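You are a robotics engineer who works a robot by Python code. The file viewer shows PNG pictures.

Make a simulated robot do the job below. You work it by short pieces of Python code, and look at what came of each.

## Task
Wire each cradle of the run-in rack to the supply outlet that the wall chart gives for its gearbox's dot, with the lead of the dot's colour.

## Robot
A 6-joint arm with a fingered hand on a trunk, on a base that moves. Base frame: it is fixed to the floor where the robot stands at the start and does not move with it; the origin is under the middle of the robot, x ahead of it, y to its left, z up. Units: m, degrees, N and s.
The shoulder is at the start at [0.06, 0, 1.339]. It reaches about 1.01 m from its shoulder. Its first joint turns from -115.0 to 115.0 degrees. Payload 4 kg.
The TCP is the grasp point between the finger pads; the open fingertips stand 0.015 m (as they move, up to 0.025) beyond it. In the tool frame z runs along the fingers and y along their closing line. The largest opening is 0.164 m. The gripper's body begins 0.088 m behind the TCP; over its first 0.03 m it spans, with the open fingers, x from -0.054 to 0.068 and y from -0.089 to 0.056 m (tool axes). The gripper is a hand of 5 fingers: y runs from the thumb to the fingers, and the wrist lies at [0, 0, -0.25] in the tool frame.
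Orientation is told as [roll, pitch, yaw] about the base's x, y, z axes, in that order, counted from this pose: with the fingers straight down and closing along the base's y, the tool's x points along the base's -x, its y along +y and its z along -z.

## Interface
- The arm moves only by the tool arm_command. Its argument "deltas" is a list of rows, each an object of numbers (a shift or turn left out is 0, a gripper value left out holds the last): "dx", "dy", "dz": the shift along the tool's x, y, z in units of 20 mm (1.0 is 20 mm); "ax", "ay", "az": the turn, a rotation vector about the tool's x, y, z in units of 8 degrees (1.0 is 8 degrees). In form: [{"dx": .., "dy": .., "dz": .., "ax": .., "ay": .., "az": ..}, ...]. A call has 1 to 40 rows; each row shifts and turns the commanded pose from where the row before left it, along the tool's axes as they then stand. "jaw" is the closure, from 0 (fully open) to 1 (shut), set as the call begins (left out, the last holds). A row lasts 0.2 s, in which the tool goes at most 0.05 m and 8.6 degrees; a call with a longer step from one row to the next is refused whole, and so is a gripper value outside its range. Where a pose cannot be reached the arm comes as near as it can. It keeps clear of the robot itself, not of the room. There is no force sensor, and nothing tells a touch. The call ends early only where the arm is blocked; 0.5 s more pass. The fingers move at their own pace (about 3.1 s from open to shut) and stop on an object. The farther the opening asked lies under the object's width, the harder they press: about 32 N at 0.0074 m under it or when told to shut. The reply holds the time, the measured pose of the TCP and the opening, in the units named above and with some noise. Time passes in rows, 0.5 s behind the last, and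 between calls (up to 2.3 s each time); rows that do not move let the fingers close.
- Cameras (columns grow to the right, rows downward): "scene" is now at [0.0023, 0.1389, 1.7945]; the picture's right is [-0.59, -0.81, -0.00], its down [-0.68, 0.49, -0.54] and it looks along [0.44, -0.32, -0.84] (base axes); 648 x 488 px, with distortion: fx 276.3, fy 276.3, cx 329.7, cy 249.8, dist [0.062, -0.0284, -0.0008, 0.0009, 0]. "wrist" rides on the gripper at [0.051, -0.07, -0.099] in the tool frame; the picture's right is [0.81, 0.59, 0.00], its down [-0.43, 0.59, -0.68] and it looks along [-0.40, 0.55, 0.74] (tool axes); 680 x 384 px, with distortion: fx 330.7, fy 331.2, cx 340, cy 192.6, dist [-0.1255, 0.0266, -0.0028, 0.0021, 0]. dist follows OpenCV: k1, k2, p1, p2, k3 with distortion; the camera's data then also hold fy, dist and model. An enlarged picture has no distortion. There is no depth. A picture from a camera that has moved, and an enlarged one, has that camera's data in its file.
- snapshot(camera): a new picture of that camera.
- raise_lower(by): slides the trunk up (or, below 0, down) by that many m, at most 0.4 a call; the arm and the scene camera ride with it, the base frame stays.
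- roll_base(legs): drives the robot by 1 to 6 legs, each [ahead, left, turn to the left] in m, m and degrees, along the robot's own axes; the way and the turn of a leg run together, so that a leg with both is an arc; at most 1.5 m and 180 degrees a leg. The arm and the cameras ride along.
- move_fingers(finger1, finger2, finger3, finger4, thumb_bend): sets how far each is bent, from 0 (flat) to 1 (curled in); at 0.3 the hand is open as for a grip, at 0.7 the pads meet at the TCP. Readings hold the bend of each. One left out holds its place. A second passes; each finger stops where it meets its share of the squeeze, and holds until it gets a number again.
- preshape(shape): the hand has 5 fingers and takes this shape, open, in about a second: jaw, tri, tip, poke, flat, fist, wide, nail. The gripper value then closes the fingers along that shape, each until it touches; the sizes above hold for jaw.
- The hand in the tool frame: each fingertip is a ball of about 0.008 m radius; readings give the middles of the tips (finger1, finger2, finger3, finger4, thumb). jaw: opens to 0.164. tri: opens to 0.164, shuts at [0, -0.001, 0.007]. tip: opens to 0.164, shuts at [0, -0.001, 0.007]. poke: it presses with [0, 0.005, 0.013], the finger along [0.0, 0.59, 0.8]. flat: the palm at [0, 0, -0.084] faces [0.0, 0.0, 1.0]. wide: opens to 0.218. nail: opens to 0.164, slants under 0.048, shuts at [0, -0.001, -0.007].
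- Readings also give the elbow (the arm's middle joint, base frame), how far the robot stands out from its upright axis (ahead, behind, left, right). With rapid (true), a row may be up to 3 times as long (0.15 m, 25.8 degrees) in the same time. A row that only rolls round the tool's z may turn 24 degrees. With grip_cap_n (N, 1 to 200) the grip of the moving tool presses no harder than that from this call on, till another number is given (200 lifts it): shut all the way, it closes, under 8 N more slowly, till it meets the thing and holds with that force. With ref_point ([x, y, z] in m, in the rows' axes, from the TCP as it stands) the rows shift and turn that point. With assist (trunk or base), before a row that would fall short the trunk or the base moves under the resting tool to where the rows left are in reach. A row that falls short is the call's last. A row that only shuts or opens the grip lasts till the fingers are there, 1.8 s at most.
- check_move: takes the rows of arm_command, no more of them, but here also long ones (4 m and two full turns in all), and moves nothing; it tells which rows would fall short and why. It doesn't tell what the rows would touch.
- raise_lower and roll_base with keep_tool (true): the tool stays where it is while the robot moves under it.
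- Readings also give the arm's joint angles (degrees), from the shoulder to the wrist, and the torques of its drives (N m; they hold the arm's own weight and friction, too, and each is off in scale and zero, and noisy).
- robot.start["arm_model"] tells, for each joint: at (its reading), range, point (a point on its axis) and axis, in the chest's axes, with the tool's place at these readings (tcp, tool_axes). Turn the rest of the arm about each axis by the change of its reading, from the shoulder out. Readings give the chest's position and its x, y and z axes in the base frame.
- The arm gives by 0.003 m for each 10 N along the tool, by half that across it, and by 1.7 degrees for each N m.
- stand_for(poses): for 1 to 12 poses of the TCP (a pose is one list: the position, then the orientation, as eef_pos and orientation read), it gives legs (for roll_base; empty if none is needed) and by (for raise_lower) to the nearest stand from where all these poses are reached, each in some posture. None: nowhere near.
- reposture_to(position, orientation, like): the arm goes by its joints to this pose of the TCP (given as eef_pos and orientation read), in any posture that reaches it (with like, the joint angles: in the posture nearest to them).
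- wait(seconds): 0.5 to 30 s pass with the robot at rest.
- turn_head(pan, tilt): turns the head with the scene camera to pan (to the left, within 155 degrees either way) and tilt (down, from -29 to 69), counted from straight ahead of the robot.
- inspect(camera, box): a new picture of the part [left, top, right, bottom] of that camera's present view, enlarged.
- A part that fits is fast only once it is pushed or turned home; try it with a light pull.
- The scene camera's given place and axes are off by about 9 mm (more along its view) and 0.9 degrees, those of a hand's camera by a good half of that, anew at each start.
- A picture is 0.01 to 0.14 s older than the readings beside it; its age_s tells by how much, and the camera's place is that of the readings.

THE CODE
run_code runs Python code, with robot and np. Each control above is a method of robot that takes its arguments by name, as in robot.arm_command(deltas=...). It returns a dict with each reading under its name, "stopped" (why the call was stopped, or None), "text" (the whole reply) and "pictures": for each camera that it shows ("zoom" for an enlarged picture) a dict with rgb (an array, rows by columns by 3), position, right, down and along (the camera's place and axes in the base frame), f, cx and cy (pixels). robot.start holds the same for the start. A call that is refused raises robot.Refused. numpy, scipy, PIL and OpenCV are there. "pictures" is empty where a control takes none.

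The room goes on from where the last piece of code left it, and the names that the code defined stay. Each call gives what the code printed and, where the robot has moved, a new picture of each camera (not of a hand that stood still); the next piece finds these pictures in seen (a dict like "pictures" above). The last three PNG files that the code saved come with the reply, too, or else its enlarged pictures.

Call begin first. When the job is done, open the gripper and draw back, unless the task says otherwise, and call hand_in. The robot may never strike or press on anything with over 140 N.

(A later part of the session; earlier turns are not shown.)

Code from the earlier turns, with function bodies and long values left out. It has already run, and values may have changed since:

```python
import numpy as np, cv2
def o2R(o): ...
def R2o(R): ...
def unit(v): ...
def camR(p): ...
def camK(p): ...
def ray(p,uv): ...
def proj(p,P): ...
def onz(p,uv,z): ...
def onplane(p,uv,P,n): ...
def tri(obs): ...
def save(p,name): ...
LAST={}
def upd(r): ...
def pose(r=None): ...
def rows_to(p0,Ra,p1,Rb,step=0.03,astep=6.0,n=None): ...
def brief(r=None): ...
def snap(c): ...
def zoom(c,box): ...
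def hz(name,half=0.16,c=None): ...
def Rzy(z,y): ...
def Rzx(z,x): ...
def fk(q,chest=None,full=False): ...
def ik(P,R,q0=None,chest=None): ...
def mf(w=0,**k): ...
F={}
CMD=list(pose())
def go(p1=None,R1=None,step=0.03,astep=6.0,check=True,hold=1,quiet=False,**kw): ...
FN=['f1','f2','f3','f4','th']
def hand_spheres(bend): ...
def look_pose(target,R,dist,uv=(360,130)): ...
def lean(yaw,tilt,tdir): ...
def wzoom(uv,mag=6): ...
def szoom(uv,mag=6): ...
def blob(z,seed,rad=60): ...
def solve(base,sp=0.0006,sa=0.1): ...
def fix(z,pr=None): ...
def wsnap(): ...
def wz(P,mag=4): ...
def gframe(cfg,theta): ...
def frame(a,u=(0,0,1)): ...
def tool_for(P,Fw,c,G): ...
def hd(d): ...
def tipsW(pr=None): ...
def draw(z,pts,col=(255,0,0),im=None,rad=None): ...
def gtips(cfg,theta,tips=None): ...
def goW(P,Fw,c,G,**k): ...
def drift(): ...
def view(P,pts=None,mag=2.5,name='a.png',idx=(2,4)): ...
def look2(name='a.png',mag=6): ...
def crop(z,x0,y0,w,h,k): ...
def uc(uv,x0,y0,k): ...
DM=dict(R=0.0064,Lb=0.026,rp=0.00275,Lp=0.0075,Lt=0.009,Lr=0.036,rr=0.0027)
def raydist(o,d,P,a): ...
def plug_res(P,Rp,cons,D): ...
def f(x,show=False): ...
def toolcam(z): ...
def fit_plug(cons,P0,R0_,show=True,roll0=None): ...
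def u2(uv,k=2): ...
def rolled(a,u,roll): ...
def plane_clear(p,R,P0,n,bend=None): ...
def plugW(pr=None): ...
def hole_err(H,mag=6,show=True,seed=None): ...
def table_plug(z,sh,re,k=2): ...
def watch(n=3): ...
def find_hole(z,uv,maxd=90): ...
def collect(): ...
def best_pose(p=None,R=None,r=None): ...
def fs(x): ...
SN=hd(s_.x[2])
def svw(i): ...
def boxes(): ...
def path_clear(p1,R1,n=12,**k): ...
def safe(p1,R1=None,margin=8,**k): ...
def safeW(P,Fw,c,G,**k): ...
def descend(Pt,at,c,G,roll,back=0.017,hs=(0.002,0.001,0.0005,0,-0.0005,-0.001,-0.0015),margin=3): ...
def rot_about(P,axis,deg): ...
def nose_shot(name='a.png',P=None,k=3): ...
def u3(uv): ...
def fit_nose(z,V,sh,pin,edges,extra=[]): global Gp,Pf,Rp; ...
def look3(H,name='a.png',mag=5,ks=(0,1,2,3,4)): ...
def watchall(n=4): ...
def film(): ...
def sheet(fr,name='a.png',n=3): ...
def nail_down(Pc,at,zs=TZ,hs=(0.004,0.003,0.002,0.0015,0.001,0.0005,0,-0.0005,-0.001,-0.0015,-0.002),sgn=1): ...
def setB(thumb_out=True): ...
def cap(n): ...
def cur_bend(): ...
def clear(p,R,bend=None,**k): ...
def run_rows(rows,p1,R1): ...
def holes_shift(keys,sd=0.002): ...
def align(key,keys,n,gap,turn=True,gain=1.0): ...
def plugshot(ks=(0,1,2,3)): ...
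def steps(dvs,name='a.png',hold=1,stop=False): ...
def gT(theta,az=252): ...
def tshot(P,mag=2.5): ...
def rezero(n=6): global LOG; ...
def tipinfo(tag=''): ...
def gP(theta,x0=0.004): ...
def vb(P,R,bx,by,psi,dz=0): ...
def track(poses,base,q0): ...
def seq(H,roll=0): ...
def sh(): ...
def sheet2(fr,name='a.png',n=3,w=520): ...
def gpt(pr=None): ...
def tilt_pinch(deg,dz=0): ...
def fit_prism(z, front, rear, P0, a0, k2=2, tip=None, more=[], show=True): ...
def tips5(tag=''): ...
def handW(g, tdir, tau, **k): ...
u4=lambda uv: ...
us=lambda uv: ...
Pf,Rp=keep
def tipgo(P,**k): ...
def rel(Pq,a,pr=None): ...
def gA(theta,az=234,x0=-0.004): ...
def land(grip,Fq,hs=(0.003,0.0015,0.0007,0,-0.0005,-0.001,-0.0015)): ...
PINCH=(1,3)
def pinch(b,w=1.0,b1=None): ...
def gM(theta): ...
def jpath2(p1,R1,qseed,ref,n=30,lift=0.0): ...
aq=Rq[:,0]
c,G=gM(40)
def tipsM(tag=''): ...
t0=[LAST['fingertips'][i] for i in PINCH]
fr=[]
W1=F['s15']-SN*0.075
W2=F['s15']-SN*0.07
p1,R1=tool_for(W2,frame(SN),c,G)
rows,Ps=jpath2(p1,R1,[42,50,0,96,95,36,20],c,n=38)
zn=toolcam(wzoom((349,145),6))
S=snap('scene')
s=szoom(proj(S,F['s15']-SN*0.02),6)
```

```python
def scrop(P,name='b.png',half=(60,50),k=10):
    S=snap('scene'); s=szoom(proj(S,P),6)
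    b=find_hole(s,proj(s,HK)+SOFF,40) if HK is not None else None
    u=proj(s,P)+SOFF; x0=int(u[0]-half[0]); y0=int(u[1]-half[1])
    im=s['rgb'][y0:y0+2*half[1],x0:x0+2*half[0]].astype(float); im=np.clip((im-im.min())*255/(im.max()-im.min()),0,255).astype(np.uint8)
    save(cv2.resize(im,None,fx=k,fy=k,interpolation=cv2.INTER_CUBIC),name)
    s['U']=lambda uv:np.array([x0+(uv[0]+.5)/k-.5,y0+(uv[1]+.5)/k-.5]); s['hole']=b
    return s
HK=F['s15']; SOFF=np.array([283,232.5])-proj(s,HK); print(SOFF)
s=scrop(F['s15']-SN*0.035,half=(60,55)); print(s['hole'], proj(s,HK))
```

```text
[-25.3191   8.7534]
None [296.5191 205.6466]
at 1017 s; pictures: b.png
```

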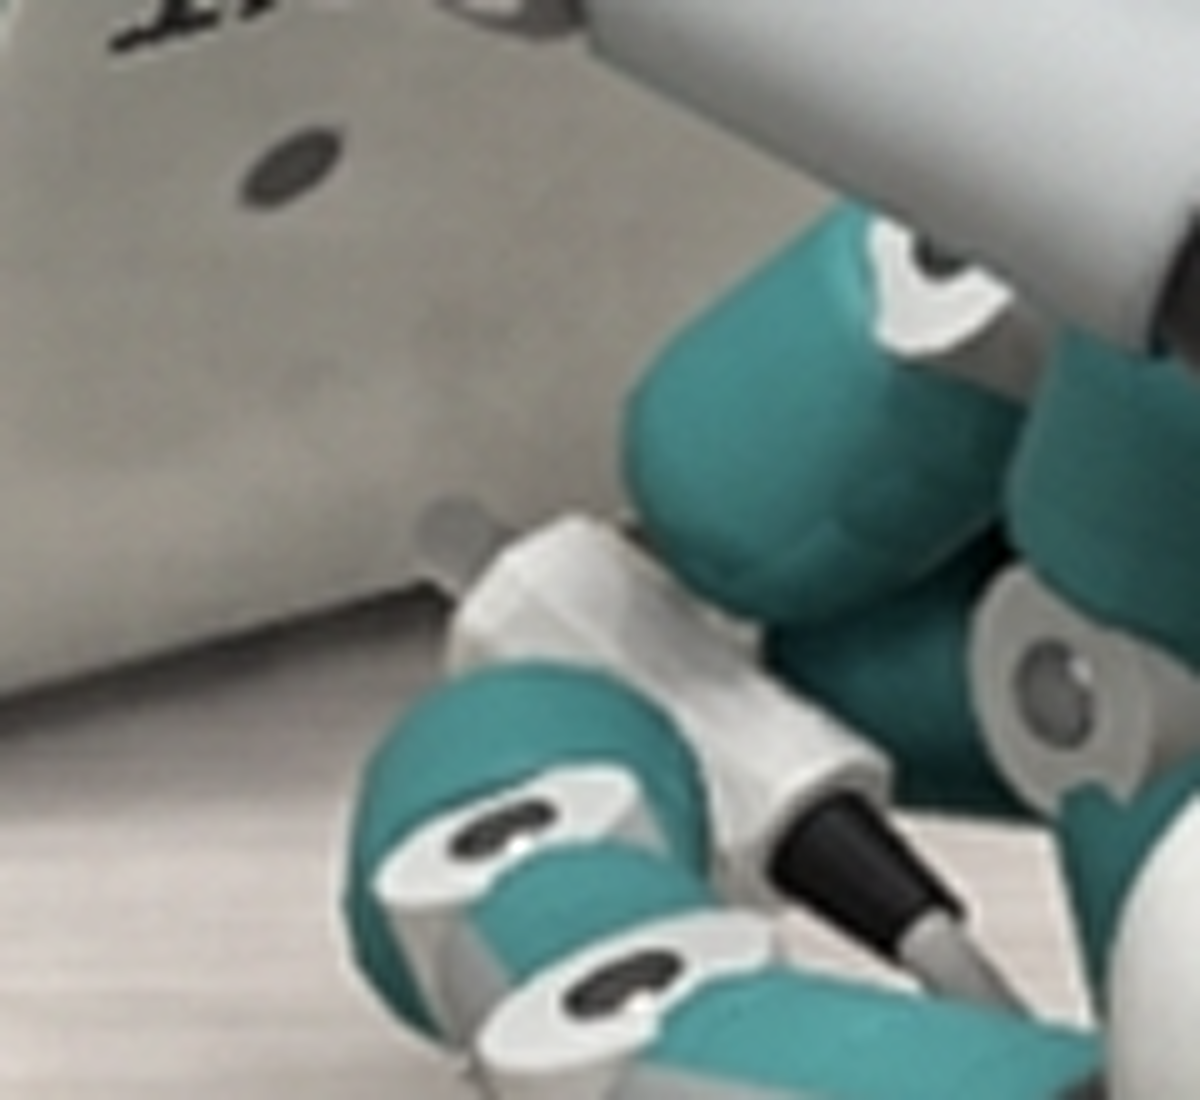

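```python
def intool(s,pr=None):
    p,R=pr or best_pose(); d=dict(s)
    d.update(position=R.T@(np.array(s['position'])-p),right=R.T@np.array(s['right']),down=R.T@np.array(s['down']),along=R.T@np.array(s['along'])); return d
t=holes_shift(['s15','s3','s45','s6'])
so=s['U']((292,168))-proj(s,F['s15']+t); print(so); SOFF=so
st=intool(s); U=lambda uv:s['U'](uv)-so
wc=[(zn,'v',u3((385,474)),0),(zn,'v',u3((497,391)),1),(zn,'e',u3((432,925)),0),(zn,'e',u3((553,1100)),1),(zn,'e',u3((790,1100)),2),(zn,'sh',u3((509,187))),(zn,'sh',u3((716,184))),(zn,'pin',u3((526,375)))]
sc=[(st,'ax',U((458,537)),0.0077,2),(st,'ax',U((928,933)),-0.036,2),(st,'ax',U((818,840)),-0.026,1)]
def report():
    a=Rp[:,0]; print('grasp frame front',((Pf-c)@G*1000).round(1),'axis',(a@G).round(3),'theta',np.degrees(np.arccos(a[2])).round(1))
    for i,t_ in enumerate(np.array(LAST['fingertips'])):
        if i in (0,1,3):
            v=(t_-Pf)@frame(a,G[:,2])*1000; print('  ',FN[i],v.round(1),np.hypot(*v[1:]).round(1))
Pf,Rp=fit_plug(wc,c+G[:,0]*0.016,G); report()
Pf,Rp=fit_plug(wc+sc,c+G[:,0]*0.016,G); report(); print(plug_res(Pf,Rp,wc+sc,DM).round(1))
```

```text
n 4 shift [-0.36  0.03 -0.79] res [-0.1  1.1  0.   0.1  0.3 -0.5 -0.2 -0.8] sd [0.06 0.04 0.08]
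[-25.5726   7.3993]
front [ 0.0004 -0.0017  0.0239] axis [ 0.2347 -0.4822  0.844 ] rms 1.72 sd mm [0.18 0.26 0.5 ] deg [0.4 0.3 0.5]
grasp frame front [16.7  0.7 -6.7] axis [ 0.986  0.094 -0.138] theta 32.4
   f1 [-11.2  -4.1  14.2] 14.8
   f2 [-16.1 -11.6   3.1] 12.0
   f4 [-16.7  11.6  -0. ] 11.6
front [ 0.0004 -0.0016  0.024 ] axis [ 0.2316 -0.4744  0.8493] rms 1.55 sd mm [0.05 0.08 0.14] deg [0.4 0.3 0.1]
grasp frame front [16.7  0.7 -6.8] axis [ 0.985  0.092 -0.148] theta 31.9
   f1 [-11.3  -4.1  14.3] 14.9
   f2 [-16.1 -11.6   3.1] 12.0
   f4 [-16.7  11.6  -0. ] 11.6
[ 0.1 -0.4 -0.5 -0.6  1.7 -3.6  2.7 -0.7  2.6 -1.9 -1.2 -0.2 -1.3 -0.5  1.9  1.1  0.6  0.4]
at 1017 s; pictures: 1728_zoom.png, 1729_zoom.png, 1730_zoom.png
```

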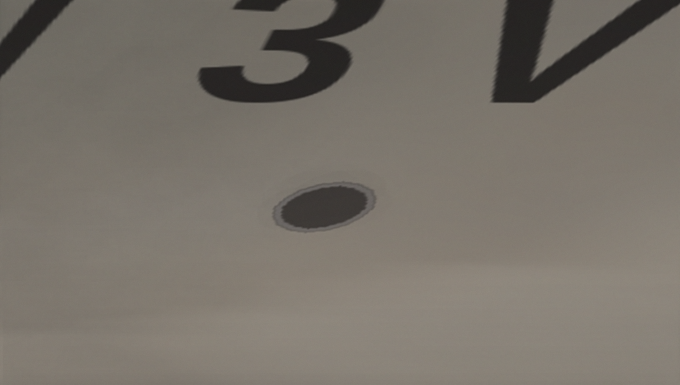

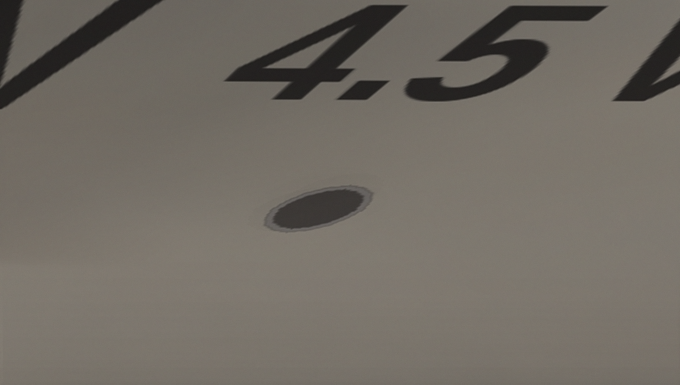

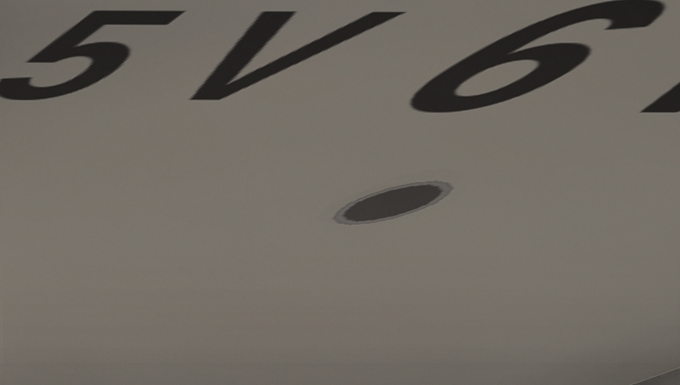

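```python
KS=['s15','s3','s45','s6']
align('s15',KS,SN,0.012); go(hold=2,quiet=True); go(hold=2,quiet=True)
align('s15',KS,SN,0.003); go(hold=2,quiet=True); go(hold=2,quiet=True)
align('s15',KS,SN,None); tipsM(); print(clear(*CMD))
def both(key,keys,name='a.png'):
    t=holes_shift(keys); Hh=F[key]+t; P,Rw=plugW(); tip=P+Rw[:,0]*0.009
    z=wz((tip+Hh)/2,6); im=draw(z,[Hh],(0,255,0)); im=draw(z,[tip,P+Rw[:,0]*0.0077],(255,0,0),im)
    S=snap('scene'); s=szoom(proj(S,Hh),6); u=proj(s,Hh)+SOFF; x0,y0=int(u[0]-25),int(u[1]-22)
    q=s['rgb'][y0:y0+64,x0:x0+70].astype(float); q=np.clip((q-q.min())*255/(q.max()-q.min()),0,255).astype(np.uint8); q=cv2.resize(q,None,fx=12,fy=12,interpolation=cv2.INTER_CUBIC)
    for X,col in ((Hh,(0,255,0)),(P+Rw[:,0]*0.0077,(255,0,0))):
        v=(proj(s,X)+SOFF-[x0,y0]+.5)*12-.5; cv2.drawMarker(q,(int(v[0]),int(v[1])),col,cv2.MARKER_CROSS,14,1)
    save(np.hstack([cv2.resize(im[:,150:530],None,fx=2,fy=2,interpolation=cv2.INTER_CUBIC),q]),name)
both('s15',KS)
```

```text
n 4 shift [-0.36  0.03 -0.78] res [-0.1  1.   0.1  0.   0.2 -0.4 -0.2 -0.8] sd [0.06 0.04 0.08]
angle 10.0 gap 24.67 lat [ 0.43 -2.85  6.56]
n 4 shift [-0.36  1.23  0.57] res [-0.1  2.4  0.2  0.3  0.5 -1.  -0.6 -2.2] sd [0.06 0.05 0.08]
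angle 0.3 gap 11.32 lat [-0.04  0.23 -0.19]
n 4 shift [0.23 1.89 0.  ] res [ 0.1  1.2  0.1  1.  -0.2 -0.8 -0.  -1.8] sd [0.06 0.04 0.08]
angle 0.3 gap 3.51 lat [ 0.01 -0.03  0.29]
 [0.67, 0.66, 0.69] f2,f4,f1 [[2.4, -12.3, -1.4], [-0.8, 10.7, -4.4], [8.1, -4.3, 9.0]] err [-0.   3.   1.6] tq -24.21 -10.06
[(16.0, 'supply', 'f1.3.00'), (46.6, 'table', 'f4.3.00'), (123.4, 'tray', 'f4.1.00'), (174.8, 'rack', 'f2.1.00')]
n 4 shift [ 0.24  1.88 -0.  ] res [ 0.1  1.5  0.2  0.9 -0.2 -0.9 -0.1 -1.9] sd [0.06 0.04 0.08]
Traceback (most recent call last):
  File "code154", line 14, in <module>
    both('s15',KS)
    ~~~~^^^^^^^^^^
  File "code154", line 13, in both
    save(np.hstack([cv2.resize(im[:,150:530],None,fx=2,fy=2,interpolation=cv2.INTER_CUBIC),q]),name)
         ~~~~~~~~~^^^^^^^^^^^^^^^^^^^^^^^^^^^^^^^^^^^^^^^^^^^^^^^^^^^^^^^^^^^^^^^^^^^^^^^^^^^^
ValueError: all the input array dimensions except for the concatenation axis must match exactly, but along dimension 0, the array at index 0 has size 770 and the array at index 1 has size 768
at 1022 s; pictures: scene, wrist, 1762_zoom.png, 1764_zoom.png, 1766_zoom.png
```

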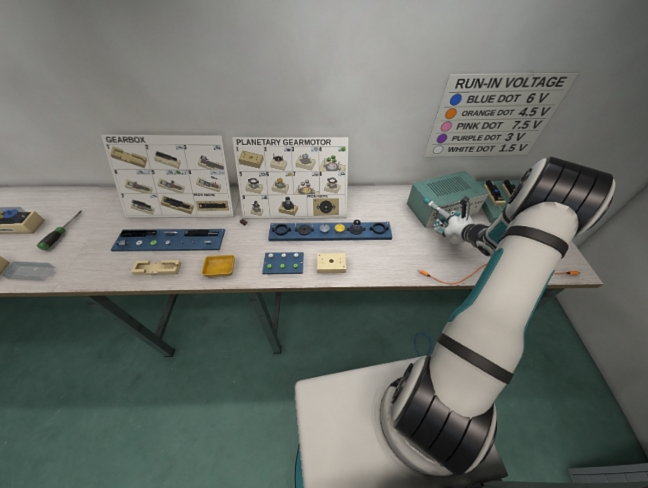

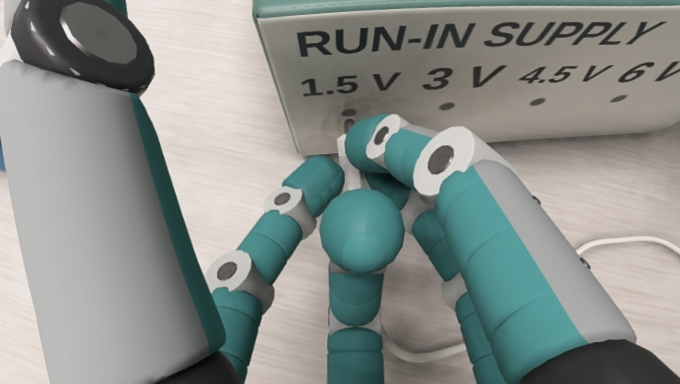

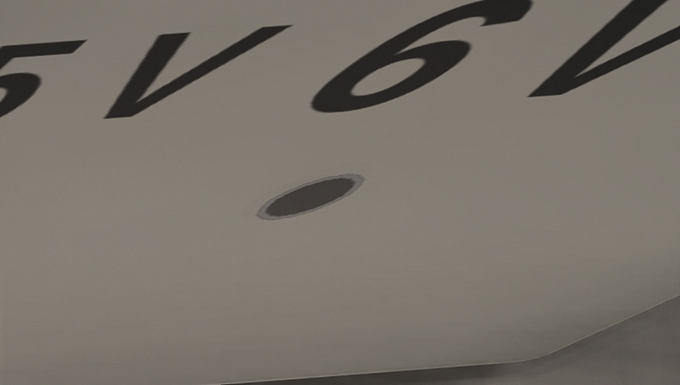

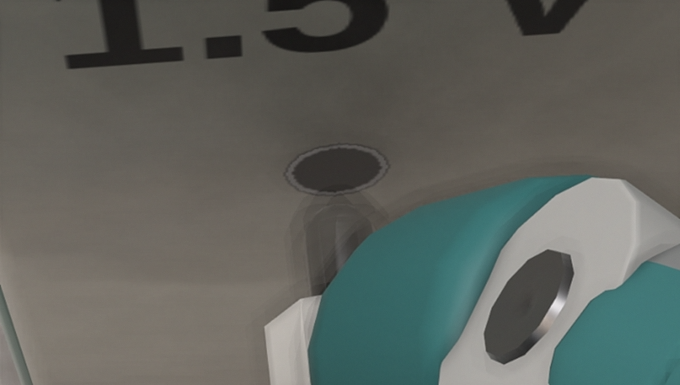

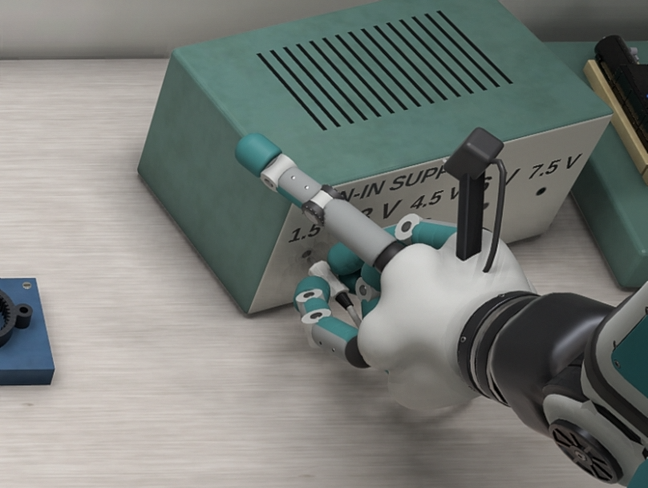

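```python
def both(key,keys,name='a.png',sv=True):
    t=holes_shift(keys); Hh=F[key]+t; P,Rw=plugW(); tip=P+Rw[:,0]*0.009
    z=wz((tip+Hh)/2,6); im=draw(z,[Hh],(0,255,0)); im=draw(z,[tip,P+Rw[:,0]*0.0077],(255,0,0),im)
    S=snap('scene'); s=szoom(proj(S,Hh),6); u=proj(s,Hh)+SOFF; x0,y0=int(u[0]-25),int(u[1]-22)
    q=s['rgb'][y0:y0+64,x0:x0+70].astype(float); q=np.clip((q-q.min())*255/(q.max()-q.min()),0,255).astype(np.uint8); q=cv2.resize(q,None,fx=12,fy=12,interpolation=cv2.INTER_CUBIC)
    for X,col in ((Hh,(0,255,0)),(P+Rw[:,0]*0.0077,(255,0,0))):
        v=(proj(s,X)+SOFF-[x0,y0]+.5)*12-.5; cv2.drawMarker(q,(int(v[0]),int(v[1])),col,cv2.MARKER_CROSS,14,1)
    o=np.hstack([cv2.resize(im[:384,150:530],None,fx=2,fy=2,interpolation=cv2.INTER_CUBIC),q])
    if sv: save(o,name)
    return o
o=both('s15',KS)
```

```text
n 4 shift [0.23 1.89 0.01] res [ 0.1  1.3  0.2  0.9 -0.2 -0.9 -0.1 -1.9] sd [0.06 0.04 0.08]
at 1022 s; pictures: a.png
```

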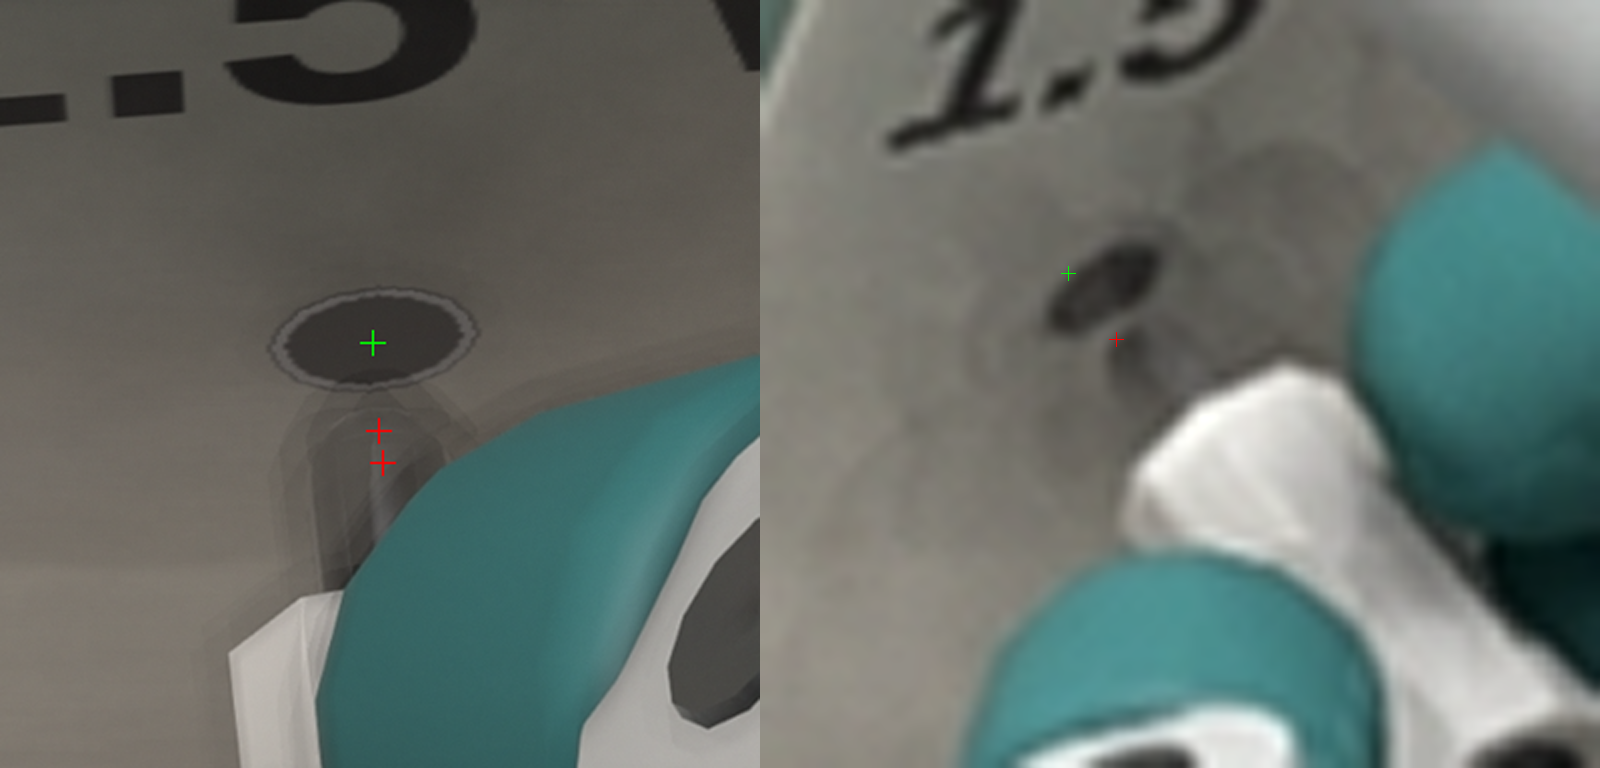

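```python
def force():
    # rough external force from the change of joint torques against TQ0
    q=np.array(LAST['joint angles']); J=[]
    for j in (0,1,3,4,5):
        d=np.zeros(7); d[j]=0.5; P1,R1=fk(q+d); P0_,R0_=fk(q-d); J.append(((P1+R1@Pf)-(P0_+R0_@Pf))/np.radians(1))
    dt=(np.array(LAST['joint torques'])-TQ0)[[0,1,3,4,5]]; W=np.array([1,1,1.5,5,5.])
    return np.linalg.lstsq(np.array(J)*W[:,None],dt*W,rcond=None)[0]
def push(n,ds,name='a.png',extra=None):
    fr=[]
    for d in ds:
        go(CMD[0]+n*d,step=0.002,hold=2,quiet=True,check=False); tipsM(d); print('    F',force().round(1))
        zc=toolcam(snap('wrist')); z=wzoom(proj(zc,Pf+Rp[:,0]*0.002),6); fr.append(z['rgb'][:384,140:540])
    sheet2(fr,name,n=4 if len(fr)>6 else 3,w=400)
TQ0=np.array(LAST['joint torques'])
go(CMD[0]+[0,0,0.0002],quiet=True,check=False)
push(SN,[0.002,0.0015,0.0015,0.0015])
```

```text
0.002 [0.67, 0.66, 0.69] f2,f4,f1 [[2.4, -12.3, -1.4], [-0.8, 10.7, -4.4], [8.1, -4.3, 9.0]] err [-1.5  2.   2. ] tq -24.8 -9.38
    F [-0.2  0.3  0.3]
0.0015 [0.67, 0.66, 0.69] f2,f4,f1 [[2.4, -12.3, -1.4], [-0.8, 10.7, -4.4], [8.1, -4.3, 9.0]] err [0.  1.2 2.3] tq -24.67 -8.93
    F [-1.2  0.9  0.7]
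0.0015 [0.67, 0.66, 0.69] f2,f4,f1 [[2.4, -12.3, -1.4], [-0.8, 10.7, -4.4], [7.9, -4.3, 9.7]] err [-0.9  1.   2.4] tq -24.5 -10.04
    F [ 2.   0.9 -0.5]
0.0015 [0.67, 0.66, 0.69] f2,f4,f1 [[2.4, -12.3, -1.4], [-0.8, 10.7, -4.4], [7.9, -4.3, 9.7]] err [-1.   2.6  2.5] tq -24.32 -10.35
    F [ 3.5  0.7 -0.7]
at 1026 s; pictures: scene, wrist, a.png
```

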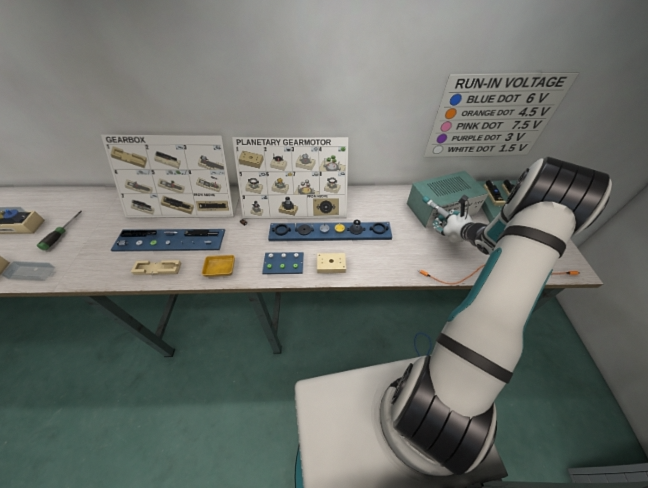

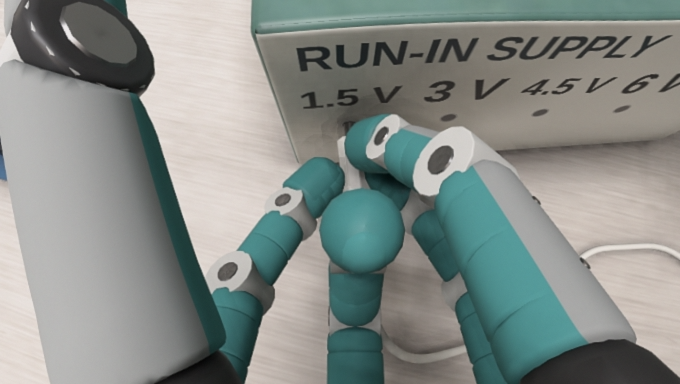

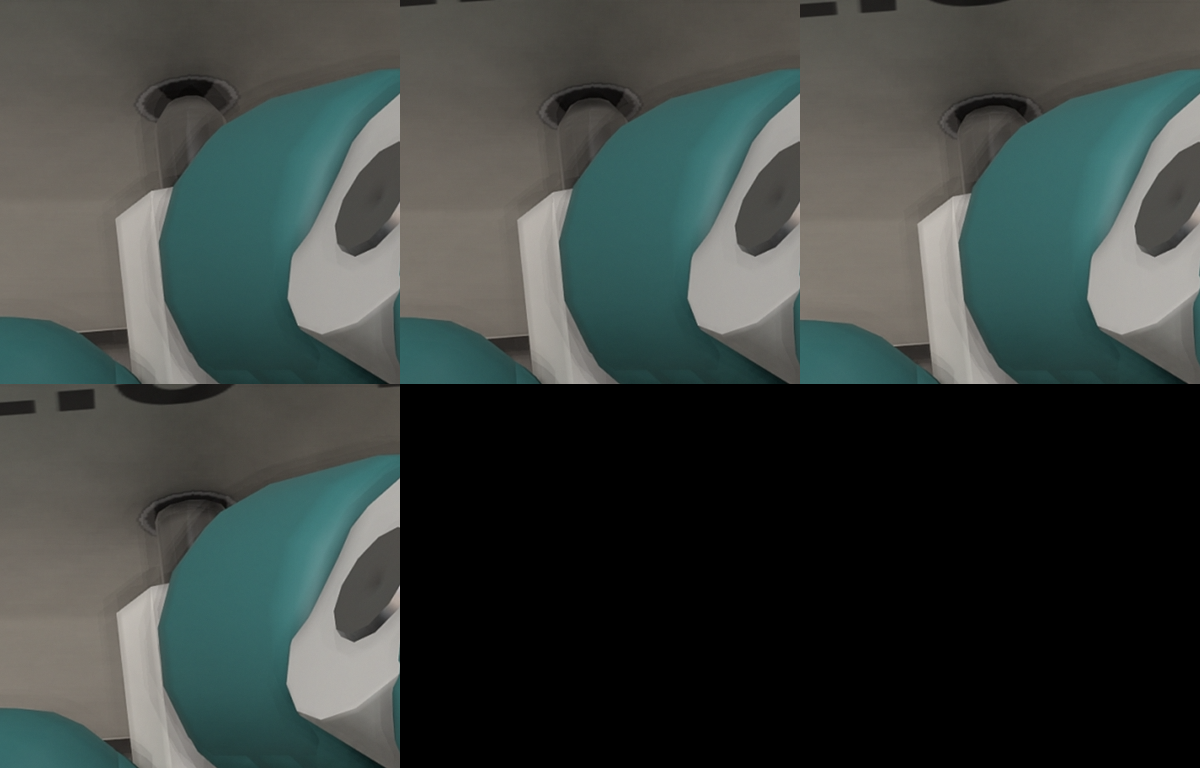

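```python
def push(n,ds,name='a.png',fmax=16):
    fr=[]
    for d in ds:
        go(CMD[0]+n*d,step=0.002,hold=2,quiet=True,check=False); tipsM(d); f_=force(); print('    F',f_.round(1))
        zc=toolcam(snap('wrist')); z=wzoom(proj(zc,Pf+Rp[:,0]*0.002),6); fr.append(z['rgb'][:384,140:540])
        if abs(f_@n)>fmax: print('force limit'); break
    sheet2(fr,name,n=4 if len(fr) in (4,7,8) else 3,w=400)
push(SN,[0.0015,0.0015,0.0015,0.0015])
```

```text
0.0015 [0.67, 0.66, 0.69] f2,f4,f1 [[2.4, -12.3, -1.4], [-1.2, 10.9, -4.9], [7.9, -4.3, 9.7]] err [-2.2  0.3  1.7] tq -25.86 -10.55
    F [2.3 1.  1.1]
0.0015 [0.67, 0.66, 0.69] f2,f4,f1 [[2.4, -12.3, -1.4], [-2.0, 10.3, -6.2], [7.9, -4.3, 9.7]] err [-1.7  1.1  1.4] tq -25.01 -11.88
    F [4.4 0.8 0.1]
0.0015 [0.67, 0.67, 0.69] f2,f4,f1 [[1.9, -12.5, 0.0], [-2.0, 10.3, -6.2], [7.9, -4.3, 9.7]] err [-0.7  1.3  1.2] tq -24.44 -11.17
    F [ 3.8  0.1 -0.3]
0.0015 [0.67, 0.67, 0.69] f2,f4,f1 [[0.9, -11.7, -0.1], [-2.0, 8.9, -4.4], [7.9, -4.3, 9.7]] err [-2.3  1.3  3.7] tq -24.33 -10.85
    F [ 3.8  0.  -1.5]
at 1029 s; pictures: scene, wrist, a.png
```

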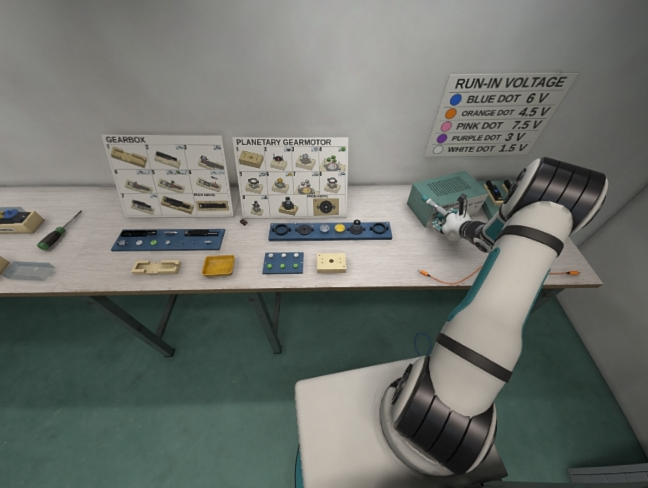

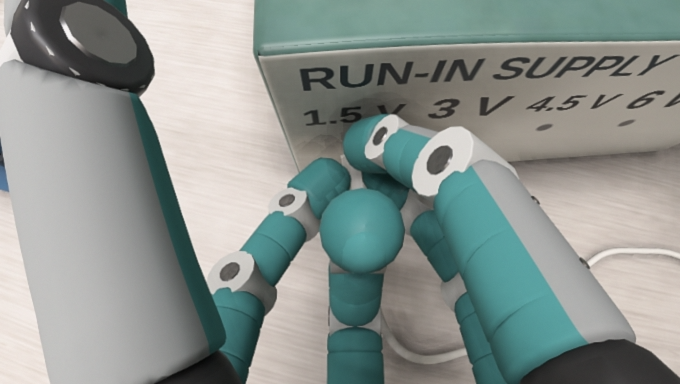

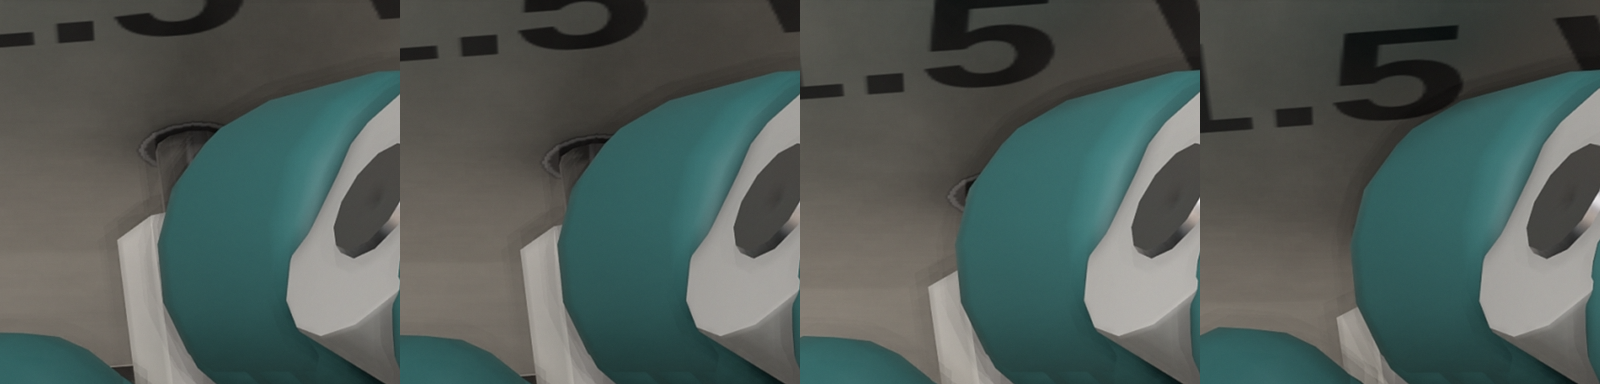

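```python
HK=None
s=scrop(F['s15']-SN*0.02,half=(60,50))
zn=toolcam(wzoom((349,160),6)); save(cv2.resize(zn['rgb'][:384,140:540],None,fx=3,fy=3,interpolation=cv2.INTER_CUBIC),'a.png')
print(LAST['joint torques'],TQ0)
```

```text
[-1.79, -24.33, -0.06, -10.85, 0.55, 1.54, -0.02] [ -0.19 -24.21  -0.67 -10.06   0.51   1.48   0.04]
at 1029 s; pictures: b.png, a.png
```

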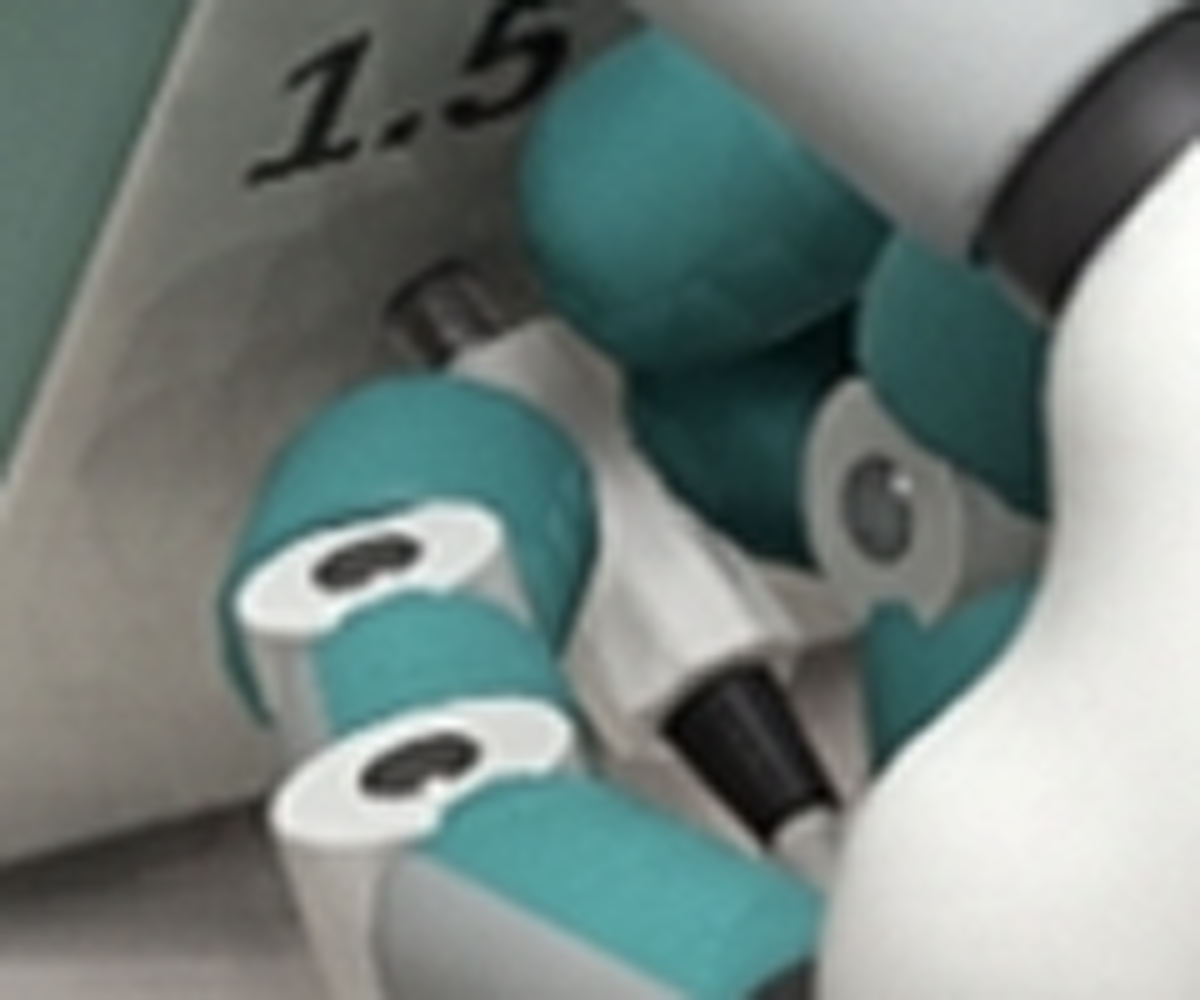

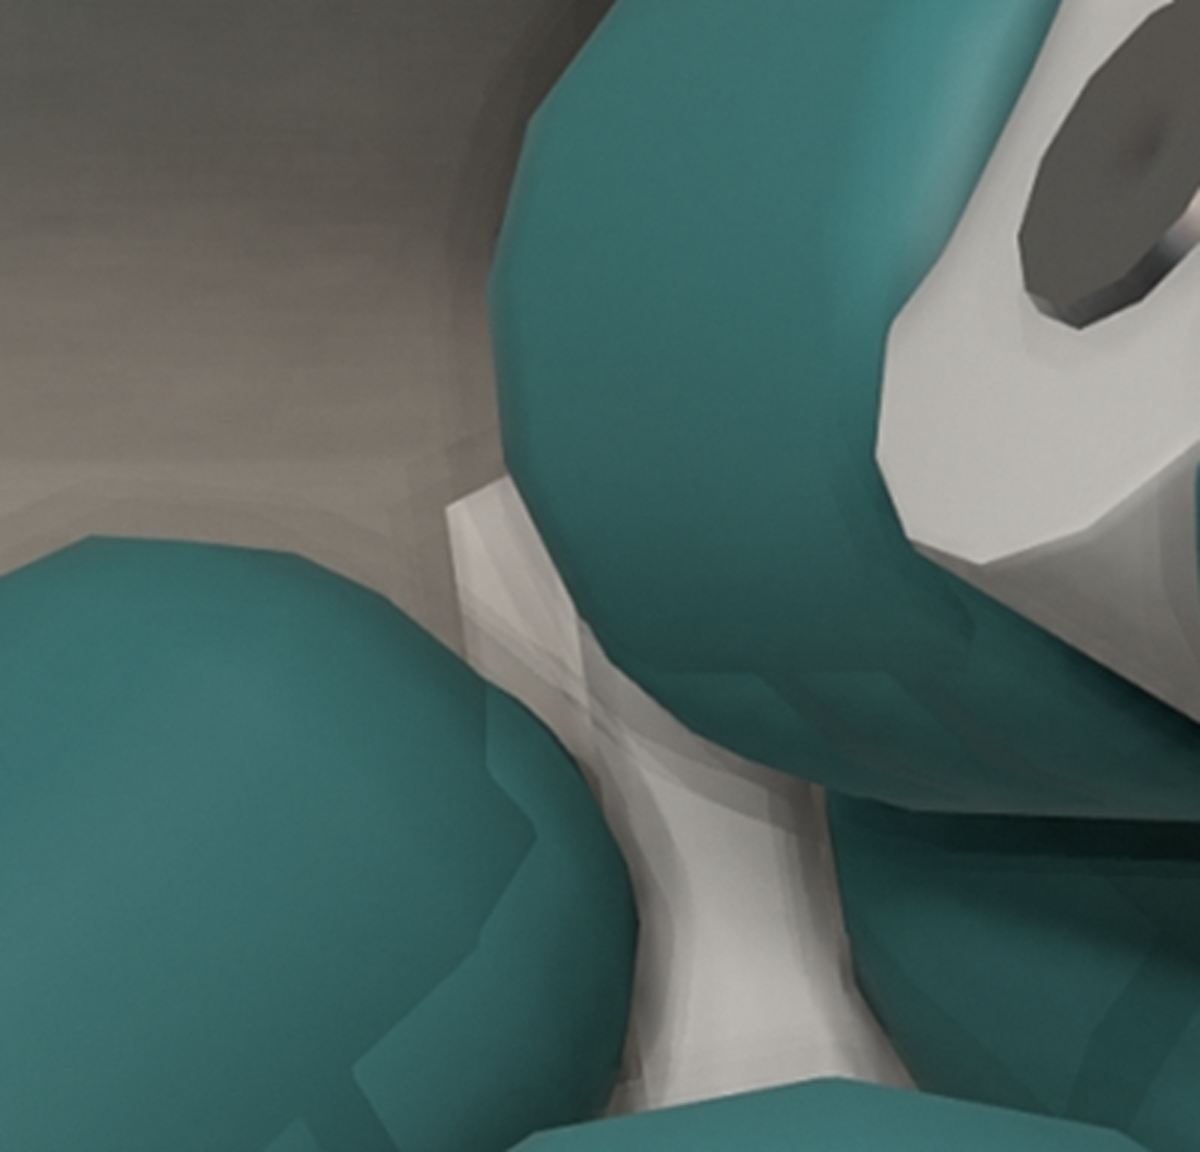

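```python
t=holes_shift(['s45','s6']); t=np.array([0.0002,0.0019,0.0])*0.5+t*0.5
so=s['U']((434,308))-proj(s,F['s15']+t); print(so)
st=intool(s); U=lambda uv:s['U'](uv)-so
wc=[(zn,'v',u3((447,510)),0),(zn,'e',u3((467,655)),0),(zn,'e',u3((580,670)),1),(zn,'e',u3((650,1100)),1),(zn,'e',u3((810,900)),2)]
sc=[(st,'ax',U((803,826)),-0.036,2),(st,'ax',U((716,700)),-0.026,1),(st,'ax',U((440,315)),0.0066,1)]
Pf0,Rp0=Pf.copy(),Rp.copy()
Pf,Rp=fit_plug(wc+sc,Pf0-Rp0[:,0]*0.006,Rp0); report(); print(plug_res(Pf,Rp,wc+sc,DM).round(1))
P,Rw=plugW(); print('axis',Rw[:,0],SN,'tip-hole',((P+Rw[:,0]*0.009-F['s15']-t)@frame(SN)*1000).round(1))
```

```text
n 2 shift [-1.96  0.    0.65] res [ 0.1  0.2 -0.1 -0.2] sd [0.16 0.22 0.27]
[-24.7309   8.787 ]
front [-0.0029  0.0055  0.023 ] axis [ 0.213  -0.5337  0.8184] rms 2.21 sd mm [0.12 0.17 0.28] deg [0.7 0.5 0.6]
grasp frame front [ 11.   -0.9 -12.1] axis [ 0.985  0.141 -0.099] theta 35.1
   f1 [-5.7 -2.9 21.3] 21.5
   f2 [-12.6  -9.2  10.7] 14.1
   f4 [-12.2  11.6   6.5] 13.3
[ 0.  -1.5 -0.6  0.8  2.6 -2.2  3.9  2.1  1.   2.1 -2.   3.8]
axis [0.9776 0.2049 0.0481] [0.9887 0.1497 0.    ] tip-hole [ 3.3 -1.3 -5.2]
at 1029 s; pictures: 1808_zoom.png, 1809_zoom.png
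```

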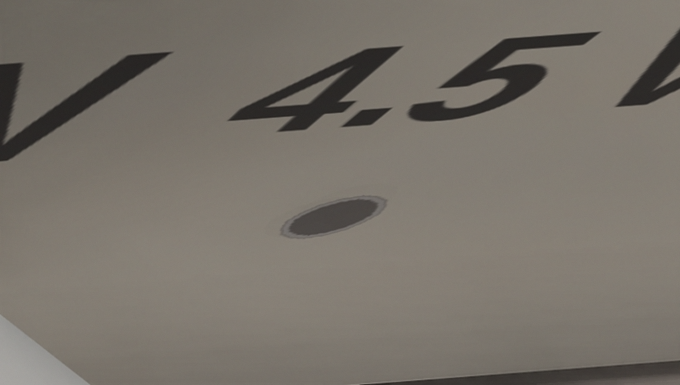

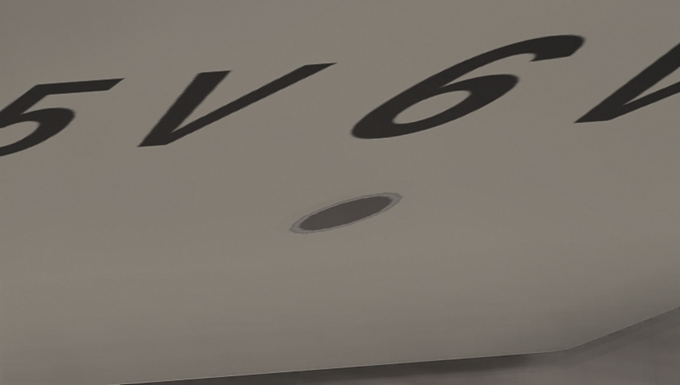

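```python
Pf,Rp=Pf0-Rp0[:,0]*0.006,Rp0
def sframe(P=None,k=6):
    P=F['s15']-SN*0.018 if P is None else P
    S=snap('scene'); s=szoom(proj(S,P),6); u=proj(s,P)+SOFF; x0,y0=int(u[0]-38),int(u[1]-36)
    q=s['rgb'][y0:y0+72,x0:x0+76].astype(float); q=np.clip((q-20)*1.25,0,255).astype(np.uint8)
    return cv2.resize(q,(400,384),interpolation=cv2.INTER_CUBIC)
def push(n,ds,name='a.png',fmax=16,P=None):
    fr=[];f2_=[]
    for d in ds:
        go(CMD[0]+(n*d if np.isscalar(d) else np.array(d)),step=0.002,hold=2,quiet=True,check=False); tipsM(d); f_=force(); print('    F',f_.round(1))
        zc=toolcam(snap('wrist')); z=wzoom(proj(zc,Pf+Rp[:,0]*0.002),6); fr.append(z['rgb'][:384,140:540]); f2_.append(sframe(P))
        if abs(f_@n)>fmax: print('force limit'); break
    save(np.vstack([np.hstack(fr),np.hstack(f2_)]),name)
push(SN,[0,-0.001,-0.001,-0.001])
```

```text
0 [0.67, 0.67, 0.69] f2,f4,f1 [[0.9, -11.7, -0.1], [-2.0, 8.9, -4.4], [7.9, -4.3, 9.7]] err [-2.4  1.   3.6] tq -24.88 -10.21
    F [ 1.9 -0.2 -0.7]
-0.001 [0.67, 0.68, 0.69] f2,f4,f1 [[0.9, -11.7, -0.1], [-2.0, 8.9, -4.4], [7.9, -4.3, 9.7]] err [-0.1  1.3  2.3] tq -24.18 -10.34
    F [ 1.5 -0.5 -0.9]
-0.001 [0.68, 0.7, 0.69] f2,f4,f1 [[2.0, -10.0, -1.0], [-1.8, 5.7, -2.1], [7.9, -4.3, 9.7]] err [-1.2  1.5  2.1] tq -24.83 -9.74
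    F [ 0.3  0.3 -0.2]
-0.001 [0.68, 0.71, 0.69] f2,f4,f1 [[0.6, -9.7, -1.3], [-2.6, 4.6, -0.1], [7.9, -4.3, 9.7]] err [-0.9 -0.   2.3] tq -23.95 -10.1
    F [ 1.4  0.2 -1.2]
at 1032 s; pictures: scene, wrist, a.png
```

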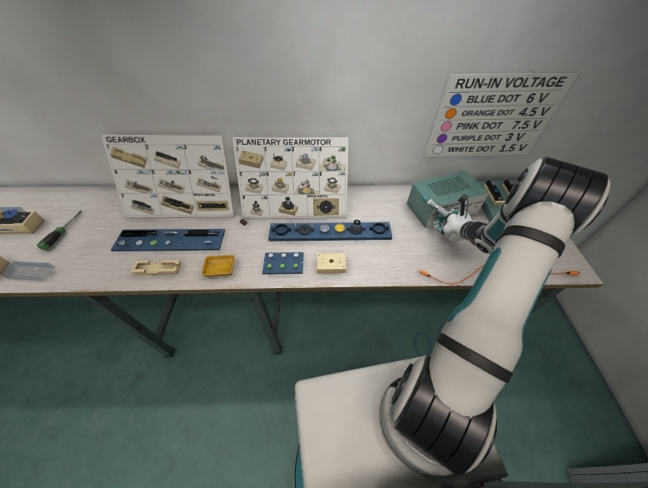

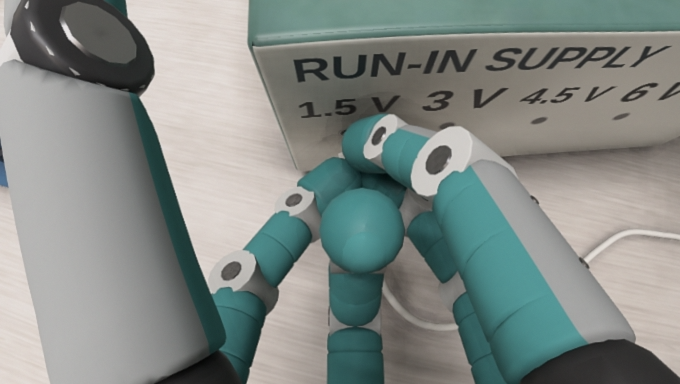

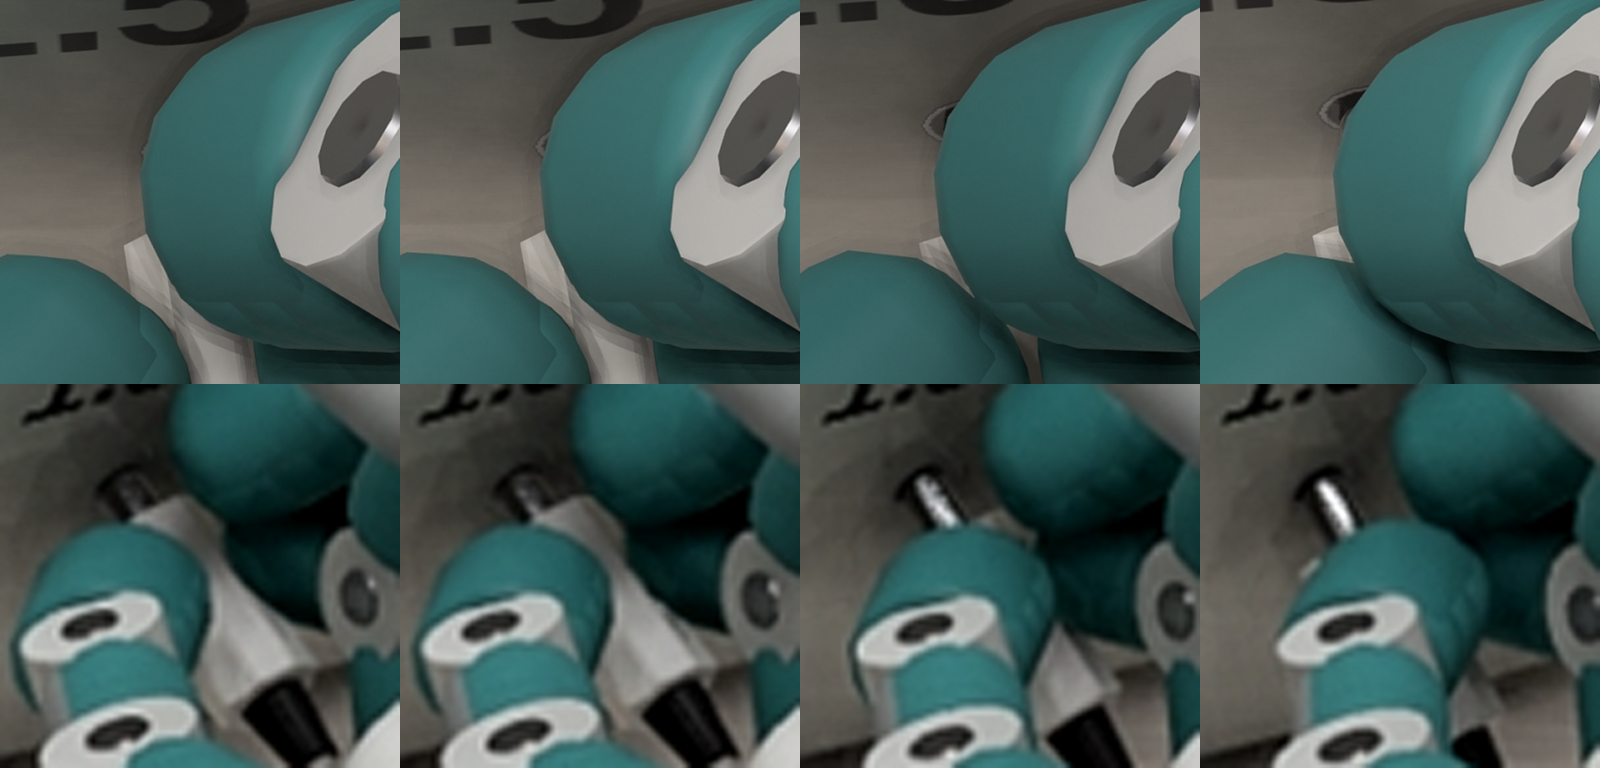

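```python
fr=[];f2_=[]
for k in (dict(finger1=0.62),dict(finger2=0.66,finger4=0.66),dict(finger2=0.61,finger4=0.61)):
    upd(robot.move_fingers(**k)); upd(robot.wait(seconds=0.5)); tipsM()
    fr.append(cv2.resize(wzoom((350,160),4)['rgb'][:384,140:540],(400,384))); f2_.append(sframe(F['s15']-SN*0.018-[0,0,0.006]))
save(np.vstack([np.hstack(fr),np.hstack(f2_)]),'a.png')
```

```text
[0.69, 0.71, 0.62] f2,f4,f1 [[1.1, -9.0, 0.7], [-2.6, 4.6, -0.1], [14.9, -14.1, 17.9]] err [-0.7  0.1  2.3] tq -24.61 -10.35
 [0.66, 0.66, 0.62] f2,f4,f1 [[0.2, -16.0, -1.0], [-1.8, 15.5, 0.1], [14.9, -14.1, 17.9]] err [-0.8  0.1  2.3] tq -24.69 -9.71
 [0.61, 0.61, 0.62] f2,f4,f1 [[-2.1, -25.1, -2.5], [-3.4, 24.8, -3.0], [14.9, -14.1, 17.9]] err [-0.8  0.1  2.3] tq -24.26 -9.58
at 1037 s; pictures: scene, wrist, a.png
```

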